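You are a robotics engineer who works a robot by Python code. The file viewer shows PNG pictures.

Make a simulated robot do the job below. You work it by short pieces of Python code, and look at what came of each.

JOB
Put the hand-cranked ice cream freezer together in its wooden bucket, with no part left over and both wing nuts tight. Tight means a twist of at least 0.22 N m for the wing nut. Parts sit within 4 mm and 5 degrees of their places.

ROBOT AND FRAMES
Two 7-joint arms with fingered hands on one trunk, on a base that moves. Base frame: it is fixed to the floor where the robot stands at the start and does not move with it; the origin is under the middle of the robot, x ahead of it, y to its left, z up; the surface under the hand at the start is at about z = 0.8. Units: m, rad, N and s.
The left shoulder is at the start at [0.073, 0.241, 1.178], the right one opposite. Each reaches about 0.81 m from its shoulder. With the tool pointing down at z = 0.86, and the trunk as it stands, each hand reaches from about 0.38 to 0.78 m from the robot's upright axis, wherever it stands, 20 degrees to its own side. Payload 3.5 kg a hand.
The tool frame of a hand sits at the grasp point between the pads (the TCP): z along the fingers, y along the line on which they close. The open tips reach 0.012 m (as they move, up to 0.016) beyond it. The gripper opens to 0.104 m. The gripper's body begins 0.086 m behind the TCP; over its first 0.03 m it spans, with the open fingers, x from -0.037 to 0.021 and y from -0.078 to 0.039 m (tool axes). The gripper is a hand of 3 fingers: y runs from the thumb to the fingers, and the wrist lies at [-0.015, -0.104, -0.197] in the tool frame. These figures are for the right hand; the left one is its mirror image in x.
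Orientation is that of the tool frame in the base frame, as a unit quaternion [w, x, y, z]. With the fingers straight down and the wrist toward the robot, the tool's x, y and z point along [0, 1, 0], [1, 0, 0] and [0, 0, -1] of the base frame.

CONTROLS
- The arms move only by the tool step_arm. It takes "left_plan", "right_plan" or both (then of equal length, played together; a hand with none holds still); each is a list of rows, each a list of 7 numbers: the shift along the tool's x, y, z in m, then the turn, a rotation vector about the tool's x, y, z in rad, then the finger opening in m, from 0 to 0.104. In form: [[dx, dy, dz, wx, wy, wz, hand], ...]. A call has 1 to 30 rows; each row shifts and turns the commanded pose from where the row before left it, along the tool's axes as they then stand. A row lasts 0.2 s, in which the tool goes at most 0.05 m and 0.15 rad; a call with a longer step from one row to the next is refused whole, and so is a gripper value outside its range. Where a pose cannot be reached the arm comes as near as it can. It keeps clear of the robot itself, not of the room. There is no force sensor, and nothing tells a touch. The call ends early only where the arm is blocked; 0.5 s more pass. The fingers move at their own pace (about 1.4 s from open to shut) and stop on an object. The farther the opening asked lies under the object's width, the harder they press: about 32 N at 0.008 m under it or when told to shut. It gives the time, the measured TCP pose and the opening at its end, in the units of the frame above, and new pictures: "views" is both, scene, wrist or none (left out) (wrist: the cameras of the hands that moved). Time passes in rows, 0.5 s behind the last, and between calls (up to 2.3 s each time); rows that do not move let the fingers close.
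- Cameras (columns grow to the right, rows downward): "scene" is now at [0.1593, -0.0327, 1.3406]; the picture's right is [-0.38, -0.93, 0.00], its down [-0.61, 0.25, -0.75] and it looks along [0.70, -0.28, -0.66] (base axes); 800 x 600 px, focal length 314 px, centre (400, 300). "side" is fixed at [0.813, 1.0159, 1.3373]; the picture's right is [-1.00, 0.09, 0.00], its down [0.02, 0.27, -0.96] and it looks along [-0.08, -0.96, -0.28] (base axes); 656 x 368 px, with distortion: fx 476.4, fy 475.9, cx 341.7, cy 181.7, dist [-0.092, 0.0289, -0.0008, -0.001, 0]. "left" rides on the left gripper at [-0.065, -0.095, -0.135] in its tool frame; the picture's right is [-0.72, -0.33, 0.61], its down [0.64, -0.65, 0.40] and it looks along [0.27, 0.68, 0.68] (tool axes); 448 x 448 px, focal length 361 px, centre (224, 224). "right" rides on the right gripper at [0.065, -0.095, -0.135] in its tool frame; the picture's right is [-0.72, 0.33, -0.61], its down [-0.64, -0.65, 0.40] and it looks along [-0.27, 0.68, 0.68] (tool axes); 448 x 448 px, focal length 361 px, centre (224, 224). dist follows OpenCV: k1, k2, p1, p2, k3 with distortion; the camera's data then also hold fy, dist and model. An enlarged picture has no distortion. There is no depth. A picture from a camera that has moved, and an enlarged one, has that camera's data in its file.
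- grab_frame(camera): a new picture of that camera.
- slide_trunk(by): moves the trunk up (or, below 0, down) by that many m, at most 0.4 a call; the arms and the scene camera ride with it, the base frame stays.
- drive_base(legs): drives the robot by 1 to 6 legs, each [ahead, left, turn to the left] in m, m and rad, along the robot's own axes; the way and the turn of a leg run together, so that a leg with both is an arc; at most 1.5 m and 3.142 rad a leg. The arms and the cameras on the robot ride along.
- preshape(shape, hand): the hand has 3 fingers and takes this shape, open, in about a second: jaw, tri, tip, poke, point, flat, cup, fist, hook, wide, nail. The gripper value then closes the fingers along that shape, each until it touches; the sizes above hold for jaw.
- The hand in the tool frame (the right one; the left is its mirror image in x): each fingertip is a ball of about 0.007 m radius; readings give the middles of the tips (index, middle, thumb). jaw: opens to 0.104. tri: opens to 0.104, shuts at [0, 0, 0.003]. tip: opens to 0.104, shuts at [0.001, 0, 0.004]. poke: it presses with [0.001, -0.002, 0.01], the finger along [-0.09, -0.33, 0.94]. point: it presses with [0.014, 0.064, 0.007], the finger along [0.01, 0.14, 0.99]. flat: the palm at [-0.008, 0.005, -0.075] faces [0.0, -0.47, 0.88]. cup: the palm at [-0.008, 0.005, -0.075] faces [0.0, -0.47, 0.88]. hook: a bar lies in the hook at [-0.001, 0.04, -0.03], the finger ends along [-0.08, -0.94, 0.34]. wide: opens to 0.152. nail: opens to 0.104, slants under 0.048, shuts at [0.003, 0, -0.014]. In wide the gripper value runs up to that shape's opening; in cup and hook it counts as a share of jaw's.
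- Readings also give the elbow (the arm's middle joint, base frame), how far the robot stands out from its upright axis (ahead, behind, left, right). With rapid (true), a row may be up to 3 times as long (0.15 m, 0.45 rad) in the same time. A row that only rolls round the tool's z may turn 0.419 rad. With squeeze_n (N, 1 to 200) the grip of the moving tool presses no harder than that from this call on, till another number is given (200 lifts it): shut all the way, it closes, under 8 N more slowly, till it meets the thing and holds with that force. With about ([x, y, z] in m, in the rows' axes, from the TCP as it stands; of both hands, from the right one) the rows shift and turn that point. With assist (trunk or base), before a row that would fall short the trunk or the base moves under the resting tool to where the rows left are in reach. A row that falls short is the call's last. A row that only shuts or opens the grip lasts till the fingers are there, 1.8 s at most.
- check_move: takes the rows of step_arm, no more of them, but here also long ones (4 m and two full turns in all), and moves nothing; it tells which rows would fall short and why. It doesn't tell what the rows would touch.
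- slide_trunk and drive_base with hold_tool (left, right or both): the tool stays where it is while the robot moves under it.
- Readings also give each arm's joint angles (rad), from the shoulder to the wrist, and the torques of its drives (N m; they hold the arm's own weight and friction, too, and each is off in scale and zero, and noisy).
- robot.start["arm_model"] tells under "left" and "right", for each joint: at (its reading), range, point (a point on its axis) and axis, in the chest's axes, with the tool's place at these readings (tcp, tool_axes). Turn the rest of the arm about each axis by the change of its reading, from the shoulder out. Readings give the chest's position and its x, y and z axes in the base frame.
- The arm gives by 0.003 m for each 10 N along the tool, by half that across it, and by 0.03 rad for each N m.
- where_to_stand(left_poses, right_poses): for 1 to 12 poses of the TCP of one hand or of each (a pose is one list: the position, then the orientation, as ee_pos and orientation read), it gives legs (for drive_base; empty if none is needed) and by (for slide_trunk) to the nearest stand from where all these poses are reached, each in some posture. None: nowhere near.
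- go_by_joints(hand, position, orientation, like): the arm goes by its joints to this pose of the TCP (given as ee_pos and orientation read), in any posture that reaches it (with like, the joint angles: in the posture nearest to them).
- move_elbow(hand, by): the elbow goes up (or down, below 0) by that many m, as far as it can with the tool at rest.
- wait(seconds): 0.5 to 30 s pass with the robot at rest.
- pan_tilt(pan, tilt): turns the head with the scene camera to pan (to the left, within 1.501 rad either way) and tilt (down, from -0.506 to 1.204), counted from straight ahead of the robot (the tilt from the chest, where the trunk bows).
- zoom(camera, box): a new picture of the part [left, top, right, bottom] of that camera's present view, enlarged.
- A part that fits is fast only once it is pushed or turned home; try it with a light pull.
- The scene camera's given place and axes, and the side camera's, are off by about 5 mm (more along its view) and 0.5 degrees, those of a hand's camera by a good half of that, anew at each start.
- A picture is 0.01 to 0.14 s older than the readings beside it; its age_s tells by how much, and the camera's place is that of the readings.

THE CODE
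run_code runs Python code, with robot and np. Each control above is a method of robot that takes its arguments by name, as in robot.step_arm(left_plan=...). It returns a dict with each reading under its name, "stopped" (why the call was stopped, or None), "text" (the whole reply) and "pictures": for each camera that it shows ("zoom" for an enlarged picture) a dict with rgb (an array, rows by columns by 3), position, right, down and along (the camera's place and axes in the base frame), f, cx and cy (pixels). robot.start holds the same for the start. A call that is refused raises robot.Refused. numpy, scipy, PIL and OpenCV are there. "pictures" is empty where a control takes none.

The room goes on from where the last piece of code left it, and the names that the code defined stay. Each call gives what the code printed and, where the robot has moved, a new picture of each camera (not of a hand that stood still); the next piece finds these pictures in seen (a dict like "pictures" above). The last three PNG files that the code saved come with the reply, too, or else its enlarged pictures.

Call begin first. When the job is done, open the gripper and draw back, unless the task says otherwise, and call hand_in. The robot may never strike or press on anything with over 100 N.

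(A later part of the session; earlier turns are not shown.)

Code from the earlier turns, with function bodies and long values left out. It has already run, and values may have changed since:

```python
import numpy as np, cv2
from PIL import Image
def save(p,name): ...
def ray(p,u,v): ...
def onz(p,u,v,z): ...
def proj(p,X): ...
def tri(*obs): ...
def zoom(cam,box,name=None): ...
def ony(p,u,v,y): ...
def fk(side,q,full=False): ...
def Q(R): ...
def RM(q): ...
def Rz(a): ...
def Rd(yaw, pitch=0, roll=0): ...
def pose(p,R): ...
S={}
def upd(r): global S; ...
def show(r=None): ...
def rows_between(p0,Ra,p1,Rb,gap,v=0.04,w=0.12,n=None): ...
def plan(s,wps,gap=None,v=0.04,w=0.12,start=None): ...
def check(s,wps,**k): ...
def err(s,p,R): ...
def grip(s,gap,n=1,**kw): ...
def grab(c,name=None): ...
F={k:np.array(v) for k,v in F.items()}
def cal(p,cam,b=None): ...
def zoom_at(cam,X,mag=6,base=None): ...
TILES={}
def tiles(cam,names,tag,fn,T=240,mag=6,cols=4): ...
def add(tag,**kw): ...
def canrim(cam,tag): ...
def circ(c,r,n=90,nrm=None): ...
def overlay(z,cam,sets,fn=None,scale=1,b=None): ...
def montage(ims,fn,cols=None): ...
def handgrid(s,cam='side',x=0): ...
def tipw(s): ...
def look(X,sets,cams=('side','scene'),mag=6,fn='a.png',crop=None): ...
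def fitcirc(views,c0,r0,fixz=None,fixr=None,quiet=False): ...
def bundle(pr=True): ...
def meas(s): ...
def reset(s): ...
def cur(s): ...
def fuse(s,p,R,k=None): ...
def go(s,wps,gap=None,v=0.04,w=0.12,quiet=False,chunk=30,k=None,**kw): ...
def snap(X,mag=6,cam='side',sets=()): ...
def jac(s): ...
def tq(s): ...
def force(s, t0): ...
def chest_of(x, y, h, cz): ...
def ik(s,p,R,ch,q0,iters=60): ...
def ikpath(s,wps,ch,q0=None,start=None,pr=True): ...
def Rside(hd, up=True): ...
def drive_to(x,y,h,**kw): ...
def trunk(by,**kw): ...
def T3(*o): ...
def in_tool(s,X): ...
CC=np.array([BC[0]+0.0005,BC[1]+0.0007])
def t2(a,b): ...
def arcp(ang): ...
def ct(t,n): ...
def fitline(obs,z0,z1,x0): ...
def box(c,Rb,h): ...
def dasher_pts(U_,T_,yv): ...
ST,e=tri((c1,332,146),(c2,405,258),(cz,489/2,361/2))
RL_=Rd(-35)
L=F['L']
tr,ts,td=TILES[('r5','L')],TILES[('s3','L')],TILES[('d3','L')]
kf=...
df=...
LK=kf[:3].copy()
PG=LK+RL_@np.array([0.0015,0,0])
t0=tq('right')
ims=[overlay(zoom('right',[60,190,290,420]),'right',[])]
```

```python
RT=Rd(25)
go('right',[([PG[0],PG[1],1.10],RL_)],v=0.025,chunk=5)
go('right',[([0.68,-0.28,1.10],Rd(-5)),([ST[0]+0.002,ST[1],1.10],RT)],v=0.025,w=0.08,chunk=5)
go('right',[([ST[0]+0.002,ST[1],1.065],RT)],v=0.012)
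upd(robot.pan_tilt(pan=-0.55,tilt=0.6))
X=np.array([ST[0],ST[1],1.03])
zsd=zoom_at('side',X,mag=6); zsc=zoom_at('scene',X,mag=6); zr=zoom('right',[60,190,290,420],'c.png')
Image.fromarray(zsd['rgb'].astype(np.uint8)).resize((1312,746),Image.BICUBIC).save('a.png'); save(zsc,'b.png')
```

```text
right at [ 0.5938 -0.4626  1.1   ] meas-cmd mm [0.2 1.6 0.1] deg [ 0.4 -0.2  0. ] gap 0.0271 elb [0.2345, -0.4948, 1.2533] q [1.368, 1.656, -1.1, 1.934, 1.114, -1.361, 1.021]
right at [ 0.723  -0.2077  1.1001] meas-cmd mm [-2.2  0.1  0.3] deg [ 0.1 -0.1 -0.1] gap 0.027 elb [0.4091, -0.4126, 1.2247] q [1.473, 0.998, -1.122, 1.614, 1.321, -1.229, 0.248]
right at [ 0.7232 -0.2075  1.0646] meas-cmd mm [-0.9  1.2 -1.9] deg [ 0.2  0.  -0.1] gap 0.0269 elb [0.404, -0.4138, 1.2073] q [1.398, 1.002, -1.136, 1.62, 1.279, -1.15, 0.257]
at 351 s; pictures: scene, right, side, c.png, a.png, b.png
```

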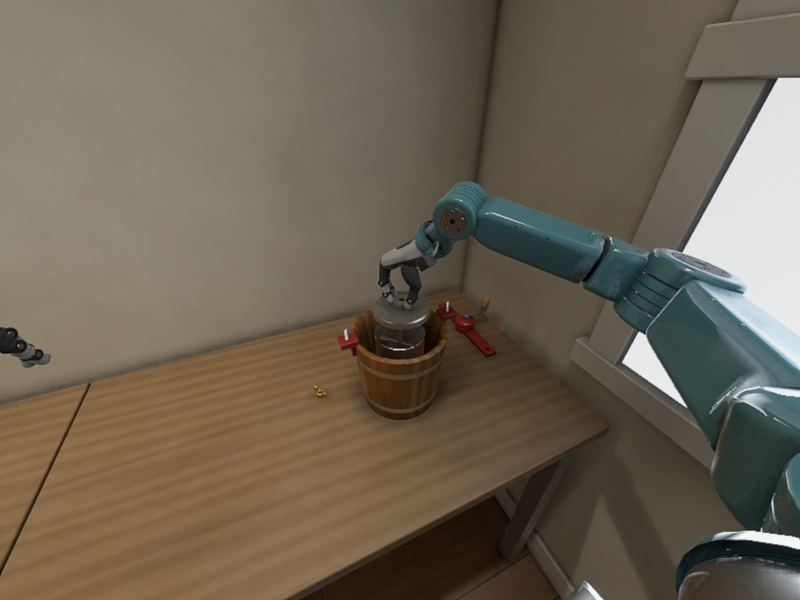

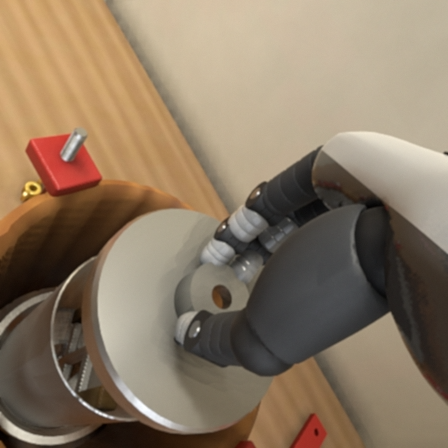

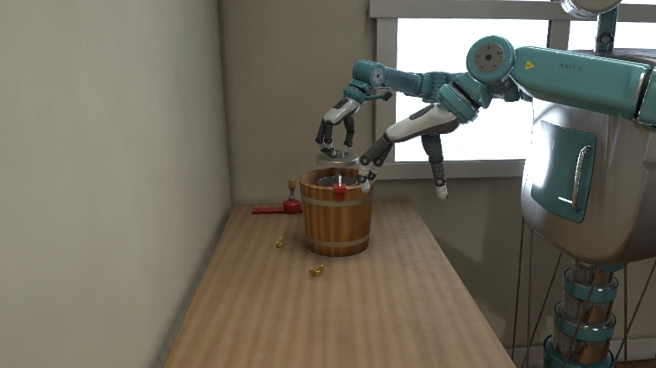

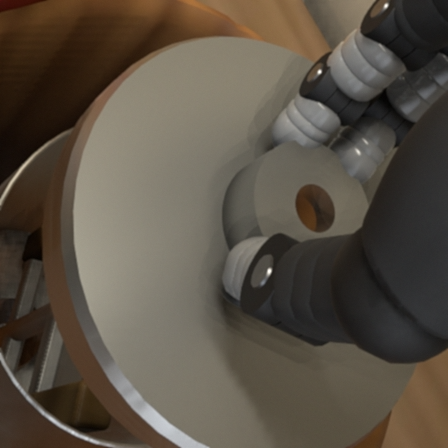

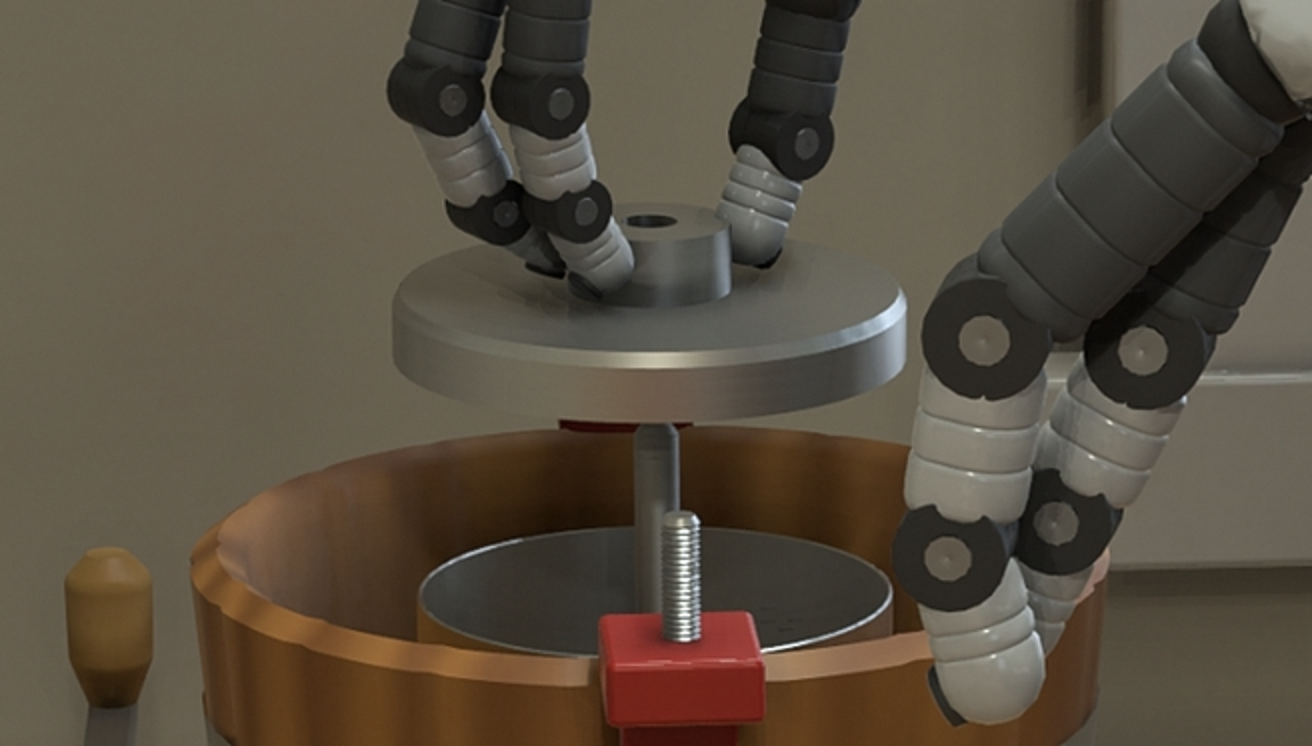

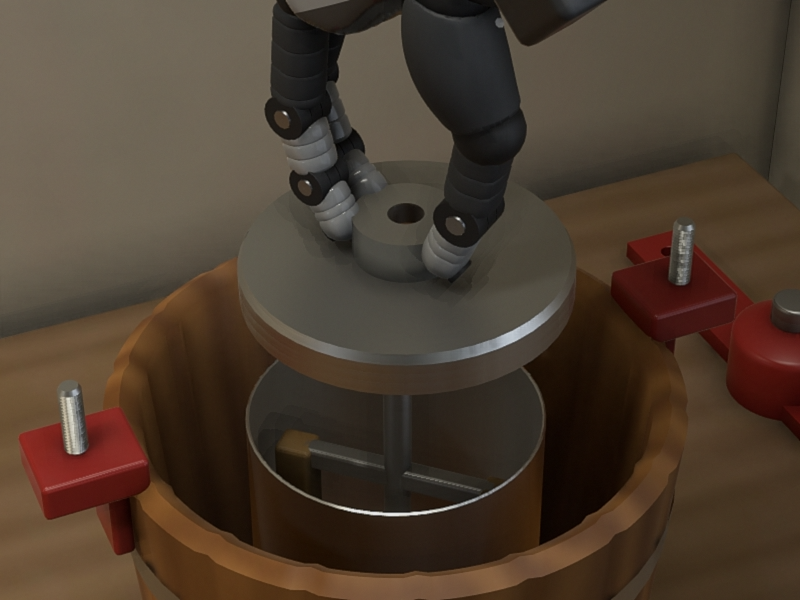

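```python
c1=cal(zsd,'side'); c2=cal(zsc,'scene'); cz=cal(zr,'right')
Hh,e=tri((c1,326,110.5),(c2,406,213)); print('hole',Hh,e)
h2=lambda L_:[(u/2,v/2) for u,v in L_]
sk=fitcirc([(zsd,'side',h2([(392,355),(907,357),(660,422),(500,407),(810,406)])),(zsc,'scene',[(410,393),(239,295),(575,285),(290,367),(530,361)])],Hh-[0,0,0.033],0.056)
tp=fitcirc([(zsd,'side',h2([(398,293),(901,295),(660,351)])),(zsc,'scene',[(410,353),(240,262),(574,252),(405,160)])],Hh-[0,0,0.017],0.055)
cf=fitcirc([(zsd,'side',h2([(418,597),(894,600),(600,528),(500,647)])),(zsc,'scene',[(246,415),(545,418),(395,515)])],[CC[0],CC[1],0.98],0.0527)
o1=fitline([(c1,328.5,218),(c1,328.5,250),(c2,398,400),(c2,398,460)],0.96,1.019,CC); print(o1)
print(tri((c1,681/2,515/2),(c2,69,386)),F['A'])
```

```text
hole [ 0.7227 -0.2109  1.0643] [0.0002, 0.0002]
circle [ 0.7234 -0.2116  1.0337  0.057 ] rms px 0.86
circle [ 0.7232 -0.2115  1.049   0.0558] rms px 0.79
circle [ 0.7227 -0.207   0.9806  0.053 ] rms px 0.68
line res mm [-0. -0.  0. -0.]
(array([ 0.7226, -0.2079,  0.96  ]), array([ 0.7221, -0.2077,  1.019 ]))
(array([ 0.726 , -0.0933,  1.0295]), [0.0, 0.0]) [ 0.7259 -0.0937  1.029 ]
at 351 s; pictures: none, as the robot has not moved
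```

```python
p,R=cur('right'); p1=p+np.array([0.7223-0.7229,-0.2075+0.2112,0]); dzH=Hh[2]-p[2]
go('right',[(p1,RT),(p1-[0,0,0.022],RT)],v=0.005)
def lidsets(c): return [circ(c,0.0061,24),circ(c-[0,0,0.0306],0.057),circ(cf[:3],0.053)]
c_=np.array([0.7223,-0.2075,Hh[2]-0.022])
zs=look([ST[0],ST[1],1.02],lidsets(c_),cams=('side','scene'))
```

```text
right at [ 0.7229 -0.2033  1.0424] meas-cmd mm [ 1.1  2.3 -1. ] deg [ 0.1  0.1 -0.1] gap 0.0272 elb [0.4033, -0.4118, 1.1992] q [1.356, 0.995, -1.148, 1.62, 1.248, -1.108, 0.269]
at 353 s; pictures: scene, right, side, a.png
```

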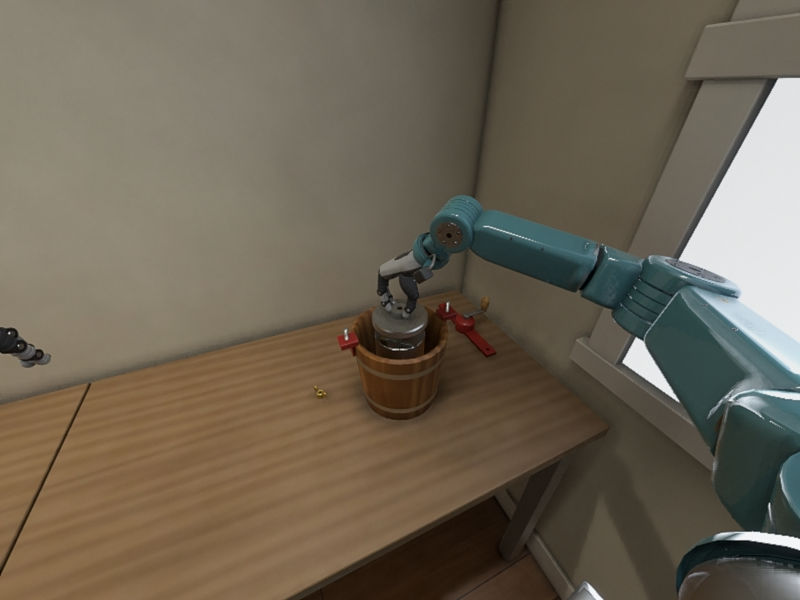

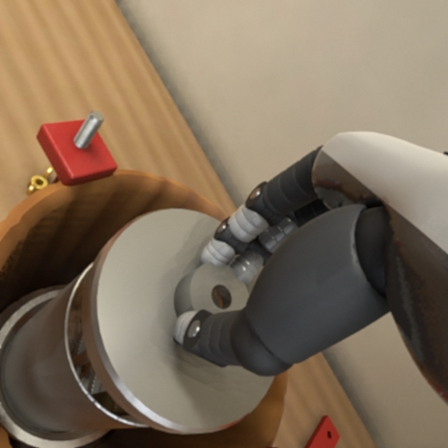

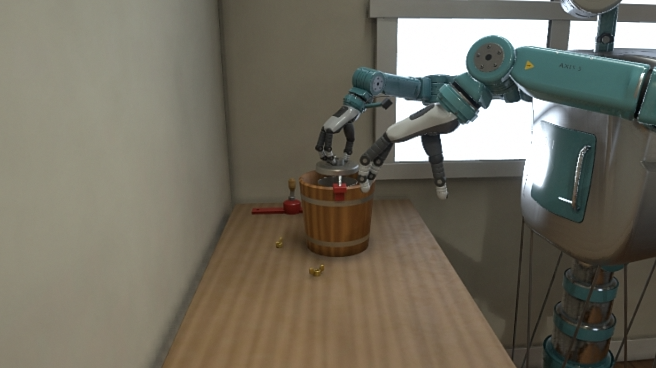

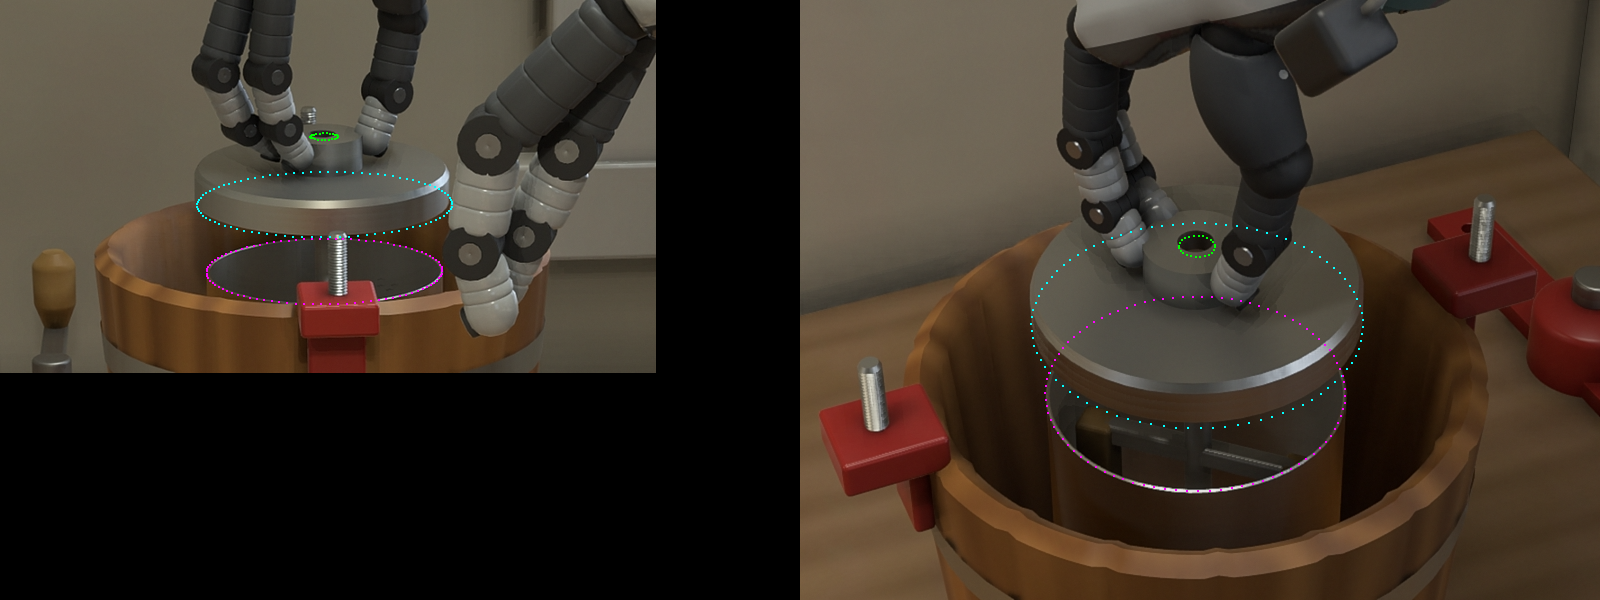

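```python
p,R=cur('right'); p2=p+[-0.0007,0,0]
go('right',[(p2-[0,0,0.002],RT)],v=0.002,quiet=True,k=0); t0=tq('right')
for h in (0.006,0.010,0.014,0.018,0.023,0.028):
    go('right',[(p2-[0,0,h],RT)],v=0.002,quiet=True,k=0); f=force('right',t0); print(h,S['right_ee_pos'],f)
    if f[2]>3.5: break
c2_=c_+[0,0,0.001-h]
zs=look([ST[0],ST[1],1.0],lidsets(c2_),cams=('side','scene'))
```

```text
0.006 [0.7226, -0.2034, 1.0369] [-0.819  -0.5764  0.8638]
0.01 [0.7227, -0.2036, 1.0326] [ 0.1265 -0.0282 -0.1076]
0.014 [0.722, -0.203, 1.0272] [-0.9293 -0.7767  0.8276]
0.018 [0.7226, -0.2043, 1.0242] [-0.0728  0.1155 -0.1274]
0.023 [0.7225, -0.205, 1.0192] [-0.7343 -0.3404  0.5729]
0.028 [0.7238, -0.2043, 1.0148] [-0.6019 -0.2958  0.5549]
at 359 s; pictures: scene, right, side, a.png
```

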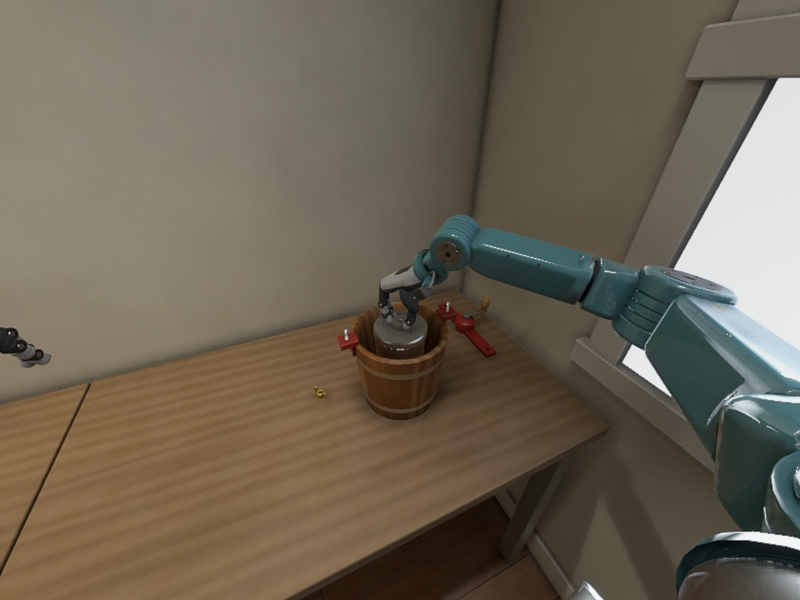

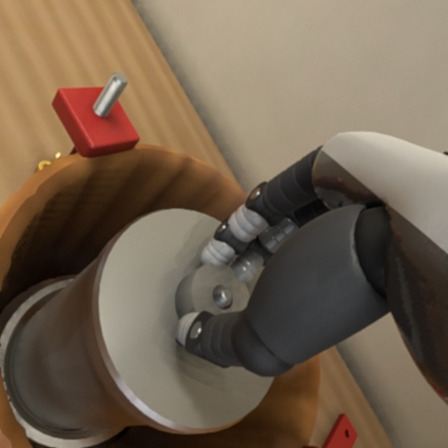

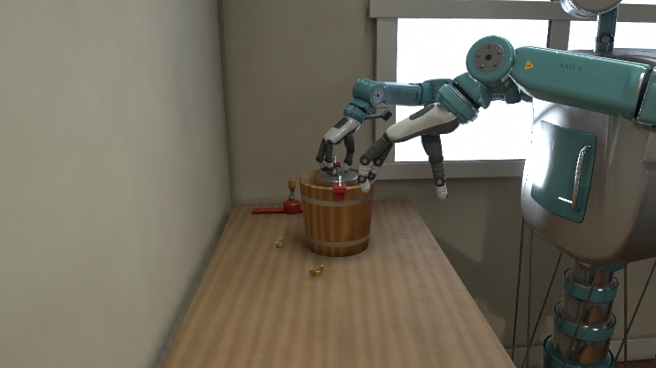

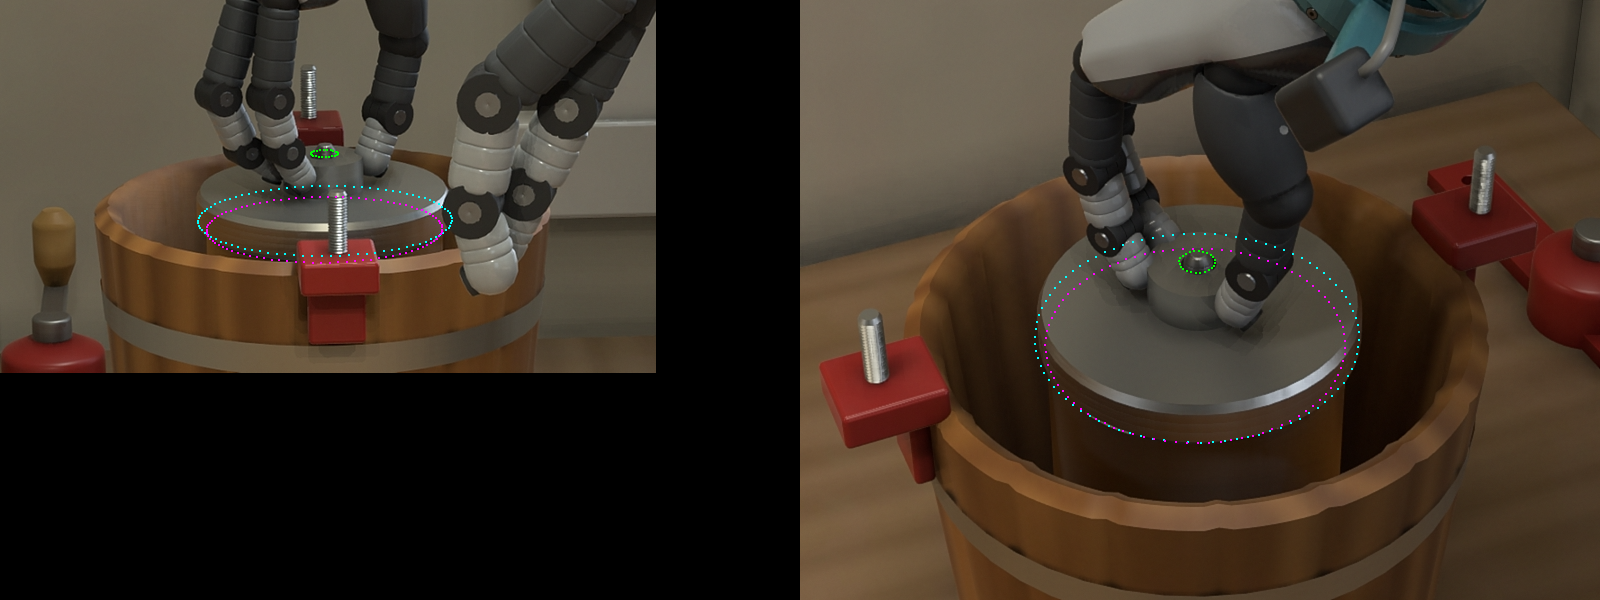

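```python
p3=p2+[0.0004,0.0004,0]
for h in (0.032,0.035,0.038,0.041,0.043,0.045,0.047):
    go('right',[(p3-[0,0,h],RT)],v=0.002,quiet=True,k=0); f=force('right',t0); print(h,S['right_ee_pos'],f)
    if f[2]>6: break
c2_=c_+[0,0,0.001-h]; print(c2_)
zs=look([ST[0],ST[1],1.0],lidsets(c2_),cams=('side','scene'))
```

```text
0.032 [0.7229, -0.2035, 1.01] [ 0.9656  0.6693 -1.6761]
0.035 [0.7225, -0.2041, 1.0071] [-0.6437 -0.4084  0.788 ]
0.038 [0.7236, -0.2029, 1.0032] [-0.351  -0.5626  0.2855]
0.041 [0.7226, -0.2028, 1.0024] [ 0.2917  0.4575 -0.5405]
0.043 [0.7227, -0.2033, 0.9991] [-0.5129 -0.2751  0.6498]
0.045 [0.7238, -0.2048, 0.9982] [0.633  0.6088 1.2729]
0.047 [0.7239, -0.2048, 0.9978] [-0.6039  0.6367  6.788 ]
[ 0.7223 -0.2075  0.9963]
at 364 s; pictures: scene, right, side, a.png
```

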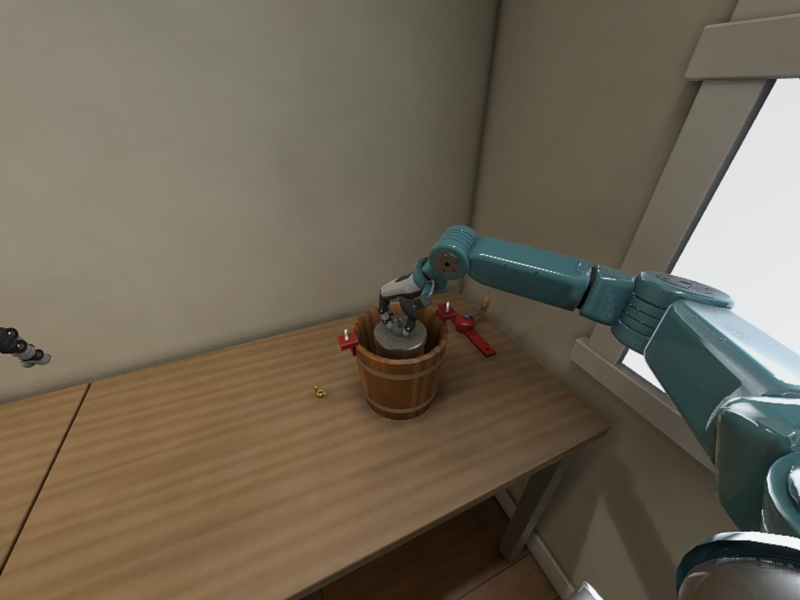

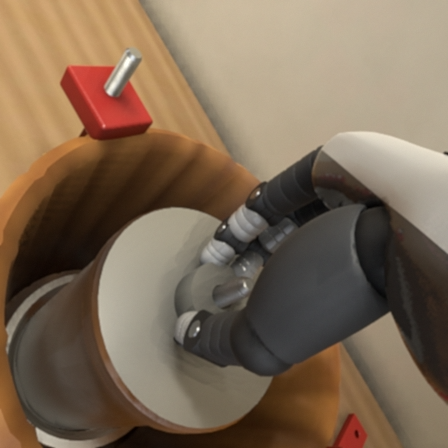

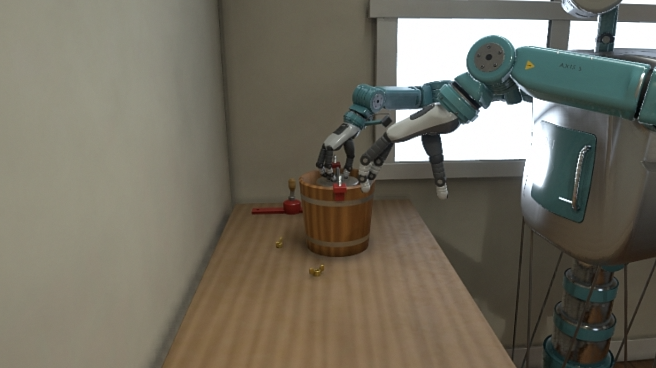

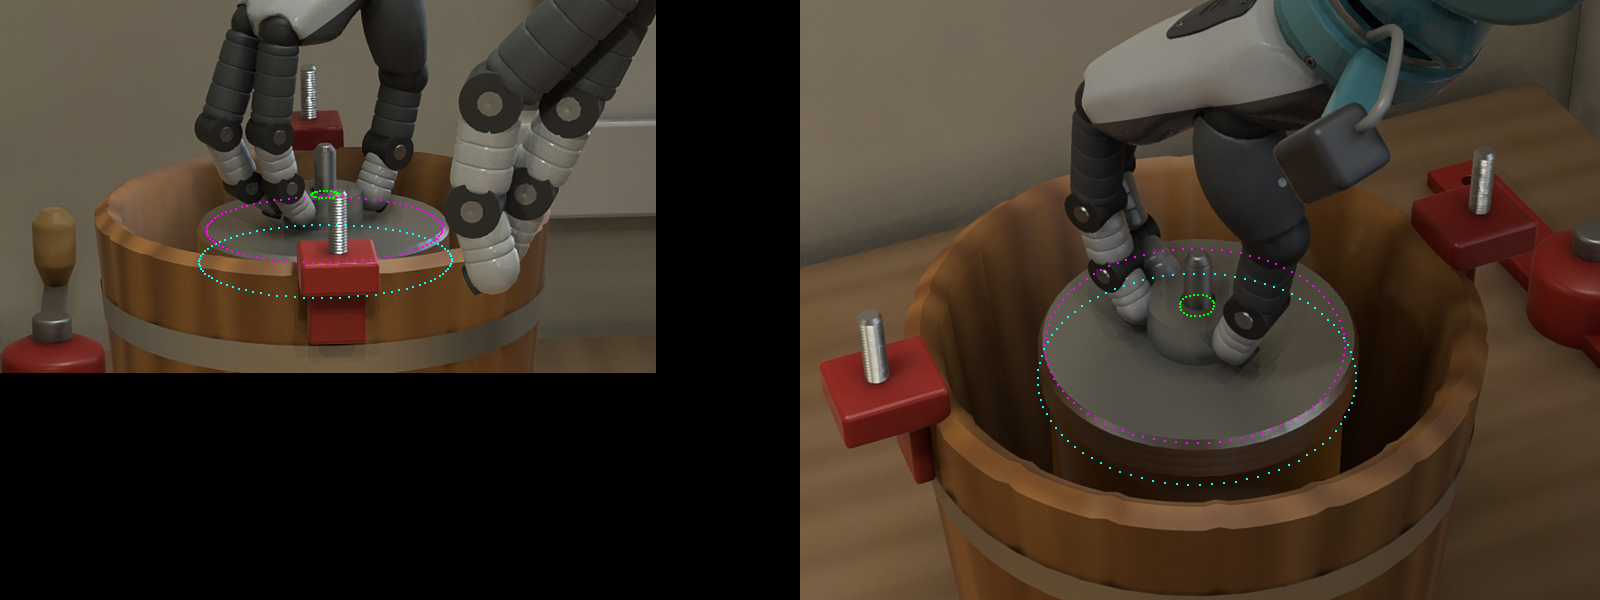

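```python
go('right',[(p3-[0,0,0.0455],RT)],v=0.002,quiet=True,k=0)
grip('right',0.06,n=2)
go('right',[(p3+[0,0,0.02],RT),([0.73,-0.25,1.15],Rd(10))],v=0.02)
go('left',[([0.60,0.36,1.16],Rd(-10,5))],v=0.03)
X=np.array([ST[0],ST[1],1.0])
zsd=zoom_at('side',X,mag=6); zsc=zoom_at('scene',X,mag=6); zr=zoom('right',[0,150,260,410],'c.png')
Image.fromarray(zsd['rgb'].astype(np.uint8)).resize((1312,746),Image.BICUBIC).save('a.png'); save(zsc,'b.png')
```

```text
right gap 0.0595 tips [[0.0053, 0.0372, 0.0043], [-0.0113, 0.0387, 0.0043], [-0.0008, -0.0379, 0.003]] pos [0.7219, -0.205, 0.9967]
right at [ 0.7296 -0.2502  1.1501] meas-cmd mm [-2.1 -1.   0.5] deg [0.1 0.1 0.1] gap 0.0593 elb [0.4054, -0.413, 1.2383] q [1.583, 1.009, -1.094, 1.571, 1.246, -1.389, 0.433]
left at [0.6001 0.3601 1.1604] meas-cmd mm [0.2 0.2 1.3] deg [ 0.  -0.1  0.1] gap 0.1037 elb [0.2729, 0.564, 1.2734] q [1.859, 1.15, -1.435, 1.993, 1.353, -1.206, 0.625]
at 370 s; pictures: scene, right, left, side, c.png, a.png, b.png
```

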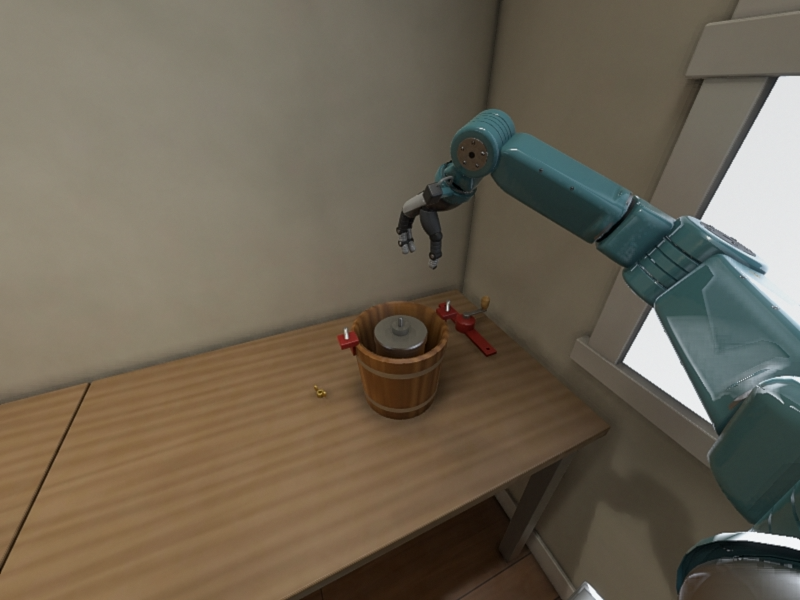

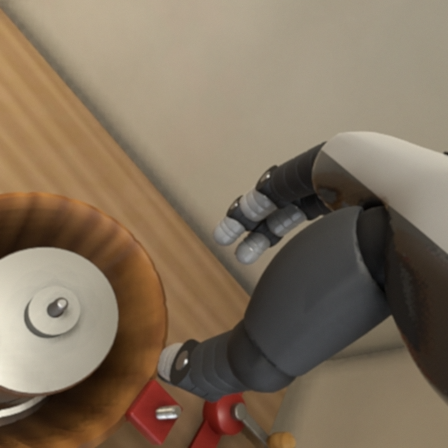

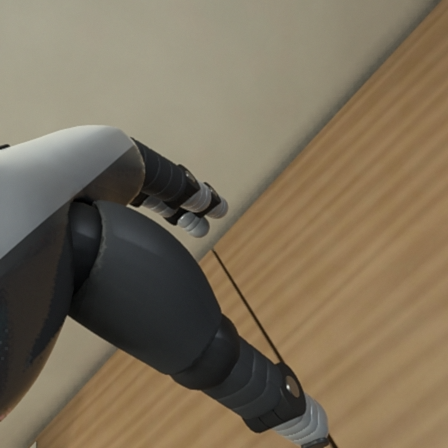

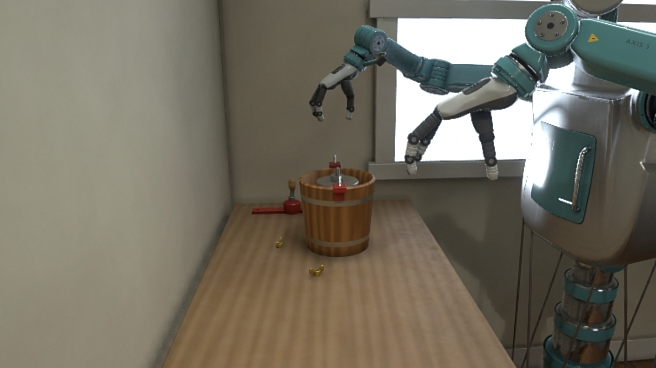

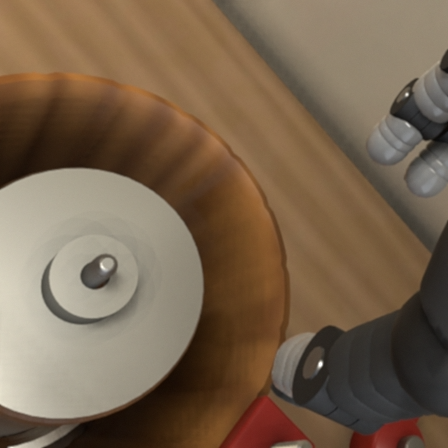

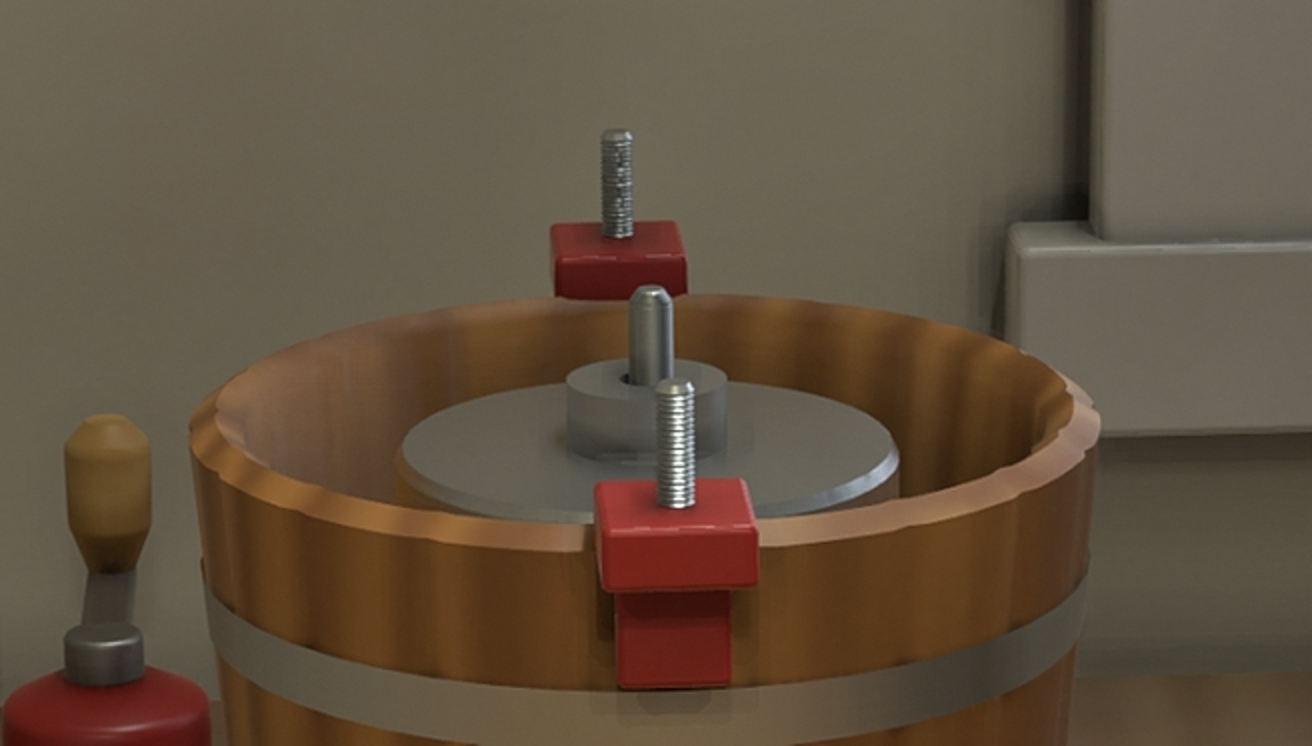

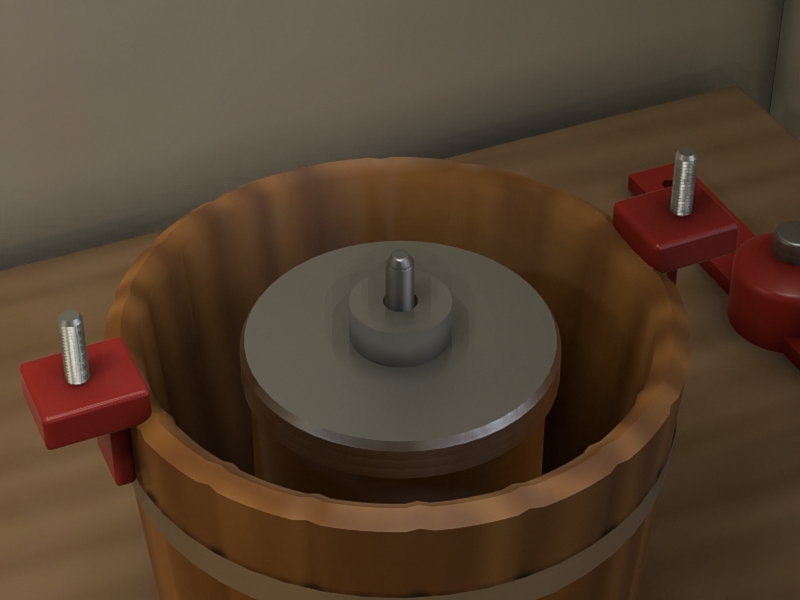

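```python
c1=cal(zsd,'side'); c2=cal(zsc,'scene')
ST=t2((651,289),(400,255)); sa=t2((675,384),(70,317)); sb=t2((617,132),(686,153))
print('bracket tops',t2((677,505),(77,380)),t2((619,235),(682,211)))
print('knob',fitcirc([(zsd,'side',h2([(566,381),(727,380),(600,364)])),(zsc,'scene',[(349,301),(453,301),(401,334)])],[0.722,-0.207,0.998],0.018))
drive_to(0.2,0.0,0.3)
upd(robot.pan_tilt(pan=-0.8,tilt=0.65))
K=F['K']; RF=Rd(-35)
wps=[([0.8,-0.33,1.14],RF),([K[0],K[1],1.05],RF),([K[0],K[1],0.82],RF),([K[0],K[1],1.0],RF),([0.82,-0.42,1.1],RF),([0.77,-0.3,1.1],Rd(10)),([CC[0],CC[1],1.1],Rd(55)),([CC[0],CC[1],1.02],Rd(55))]
check('right',wps); ch=(np.array(S['chest position']),np.array(S['chest axes']).T); ikpath('right',wps,ch)
go('right',[([0.8,-0.33,1.14],Rd(-15)),([K[0]-0.03,K[1]+0.01,1.06],Rd(-20)),([K[0]-0.03,K[1]+0.01,1.0],Rd(-20))],v=0.03,chunk=4,gap=0.104)
tiles('right',['H1','K','H2'],'r6','a.png',T=400,mag=3,cols=3); tiles('scene',['H1','K','H2'],'s4','b.png',T=360,mag=6,cols=3); tiles('side',['K','H2'],'d4','c.png',T=360,mag=6,cols=2)
```

```text
[ 0.722  -0.2079  1.0195] [0.0002, 0.0002]
[ 0.7258 -0.0935  1.029 ] [0.0001, 0.0001]
[ 0.7213 -0.3211  1.0294] [0.0003, 0.0003]
[ 0.7255 -0.0931  1.0033] [0.0003, 0.0003]
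[ 0.7211 -0.3218  1.0036] [0.0003, 0.0003]
bracket tops [ 0.7255 -0.0931  1.0033] [ 0.7211 -0.3218  1.0036]
circle [ 0.7232 -0.2089  0.9981  0.0181] rms px 0.04
knob [ 0.7232 -0.2089  0.9981  0.0181]
drive took 2.0
every row is in reach
right fingertips at the last pose, as now bent (base frame): [[0.74, -0.173, 1.016], [0.755, -0.181, 1.016], [0.702, -0.238, 1.017]]
right [ 0.8  -0.33  1.14] err 0.0 0.0 q [ 1.56  1.33 -1.12  1.83  0.98 -1.76  1.25] elb [ 0.506 -0.454  1.243] min y -0.454
right [ 0.8532 -0.4875  1.05  ] err 0.0002 0.0002 q [ 1.39  1.42 -1.22  1.33  1.02 -1.21  0.9 ] elb [ 0.481 -0.47   1.231] min y -0.472
right [ 0.8532 -0.4875  0.82  ] err 0.0001 0.0 q [ 1.01  1.17 -1.43  0.97  0.94 -0.64  1.17] elb [ 0.516 -0.429  1.156] min y -0.469
right [ 0.8532 -0.4875  1.    ] err 0.0002 0.0001 q [ 1.31  1.42 -1.29  1.32  1.01 -1.07  0.98] elb [ 0.482 -0.469  1.223] min y -0.469
right [ 0.82 -0.42  1.1 ] err 0.0001 0.0001 q [ 1.48  1.46 -1.18  1.65  1.   -1.47  1.07] elb [ 0.472 -0.476  1.241] min y -0.476
right [ 0.77 -0.3   1.1 ] err 0.0 0.0 q [ 1.47  1.57 -1.18  1.96  1.31 -1.19  0.57] elb [ 0.444 -0.49   1.246] min y -0.49
right [ 0.7242 -0.2072  1.1   ] err 0.0 0.0 q [ 1.47  1.48 -1.17  1.97  1.74 -1.13 -0.17] elb [ 0.467 -0.478  1.241] min y -0.49
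right [ 0.7242 -0.2072  1.02  ] err 0.0 0.0 q [ 1.32  1.5  -1.29  1.99  1.65 -0.89 -0.21] elb [ 0.462 -0.481  1.232] min y -0.481
right at [ 0.8239 -0.4762  1.0008] meas-cmd mm [1.4 2.5 1.5] deg [ 0.2 -0.   0.4] gap 0.0976 elb [0.4438, -0.4885, 1.2369] q [1.183, 1.553, -1.215, 1.468, 1.161, -0.918, 0.733]
at 378 s; pictures: scene, right, left, side, a.png, b.png, c.png
```

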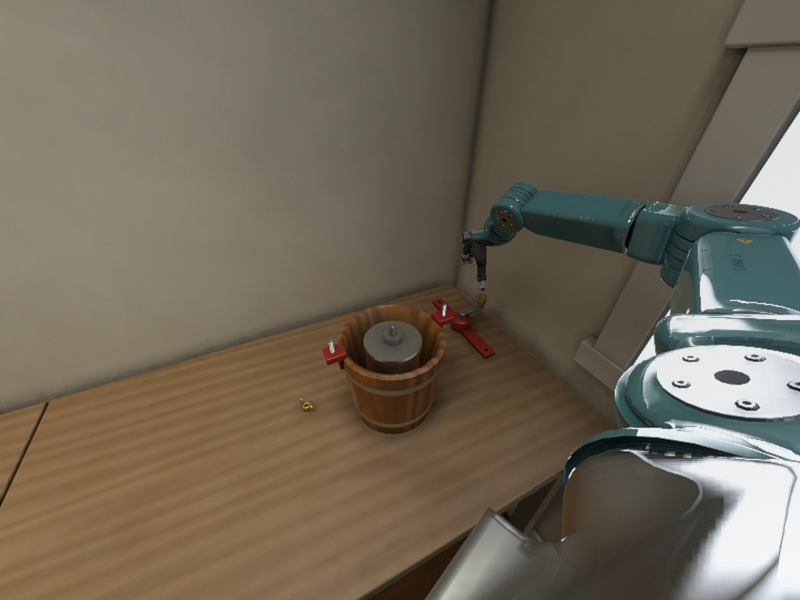

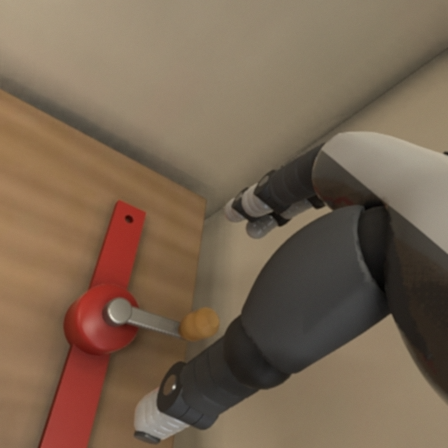

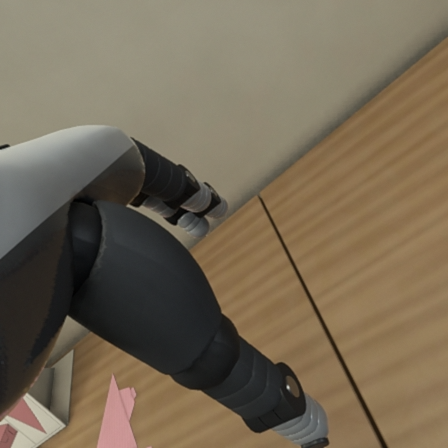

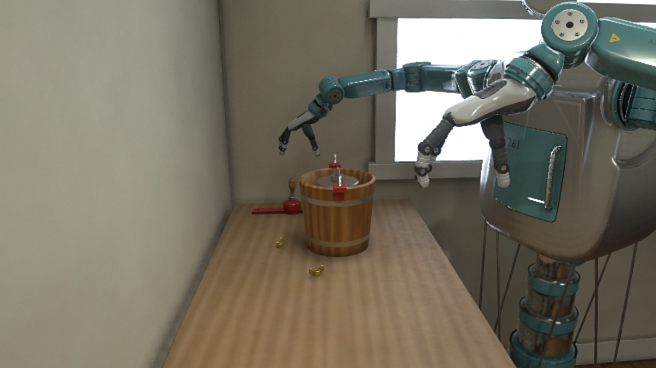

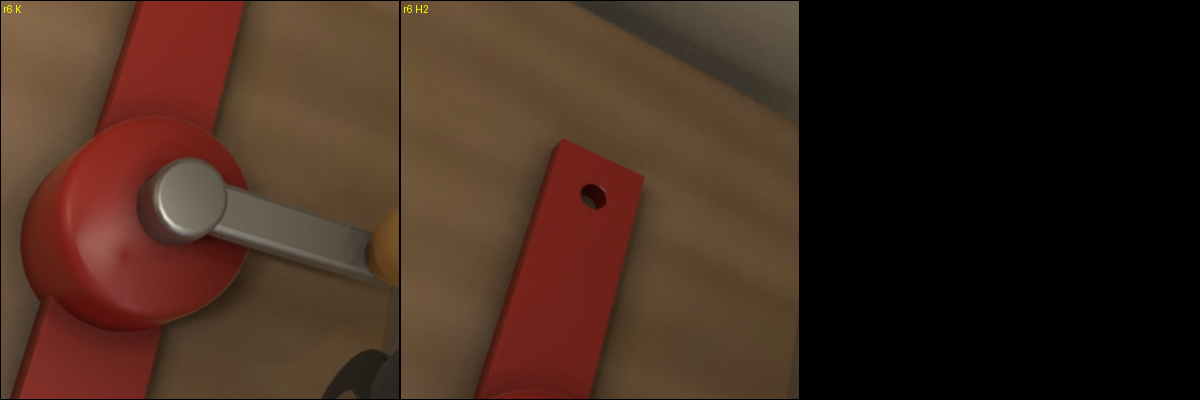

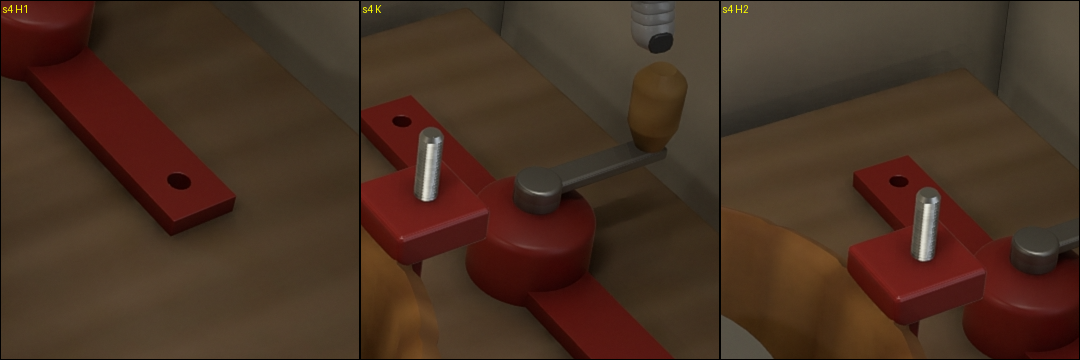

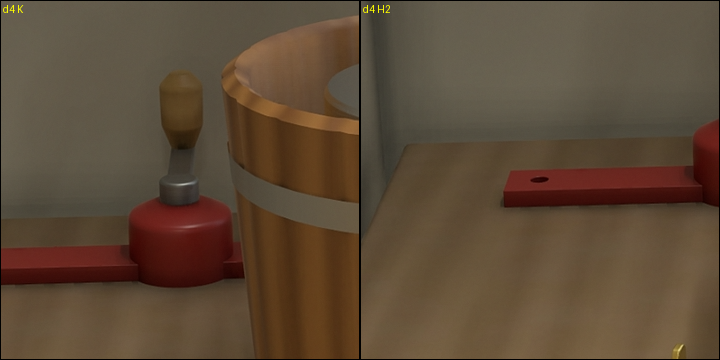

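```python
K1,e=T3(('r6','K',191,196),('s4','K',538,181),('d4','K',180,182)); print(K1,e)
print(T3(('r6','H2',593,196),('s4','H2',899,182),('d4','H2',540,180)), onz(ct('s4','H1'),179,181,0.8085))
PG=np.array([K1[0],K1[1],0])+RF@np.array([0.0015,0,0])
go('right',[([PG[0],PG[1],0.97],RF),([PG[0],PG[1],0.90],RF)],v=0.02,gap=0.08,chunk=5)
go('right',[([PG[0],PG[1],0.855],RF)],v=0.01)
hs=[circ([K1[0],K1[1],0.829],0.0275),tipw('right')]
zs=look(K1,hs,cams=('side','scene'))
overlay(grab('right'),'right',hs,'b.png',scale=2)
```

```text
[ 0.8535 -0.4857  0.852 ] [0.0008, 0.0009, 0.0002]
(array([ 0.9672, -0.4881,  0.8093]), [0.001, 0.0013, 0.0006]) [ 0.7395 -0.4849  0.8085]
right at [ 0.8546 -0.4851  0.8997] meas-cmd mm [ 1.  -1.8 -0.8] deg [-0.1  0.1  0.3] gap 0.0798 elb [0.4972, -0.4539, 1.1912] q [1.115, 1.309, -1.356, 1.182, 0.953, -0.827, 1.107]
right at [ 0.8543 -0.4845  0.855 ] meas-cmd mm [-0.   0.1  0.1] deg [-0.1  0.1 -0.2] gap 0.0798 elb [0.506, -0.4394, 1.1723] q [1.037, 1.232, -1.37, 1.082, 0.922, -0.737, 1.161]
at 384 s; pictures: scene, right, side, a.png, b.png
```

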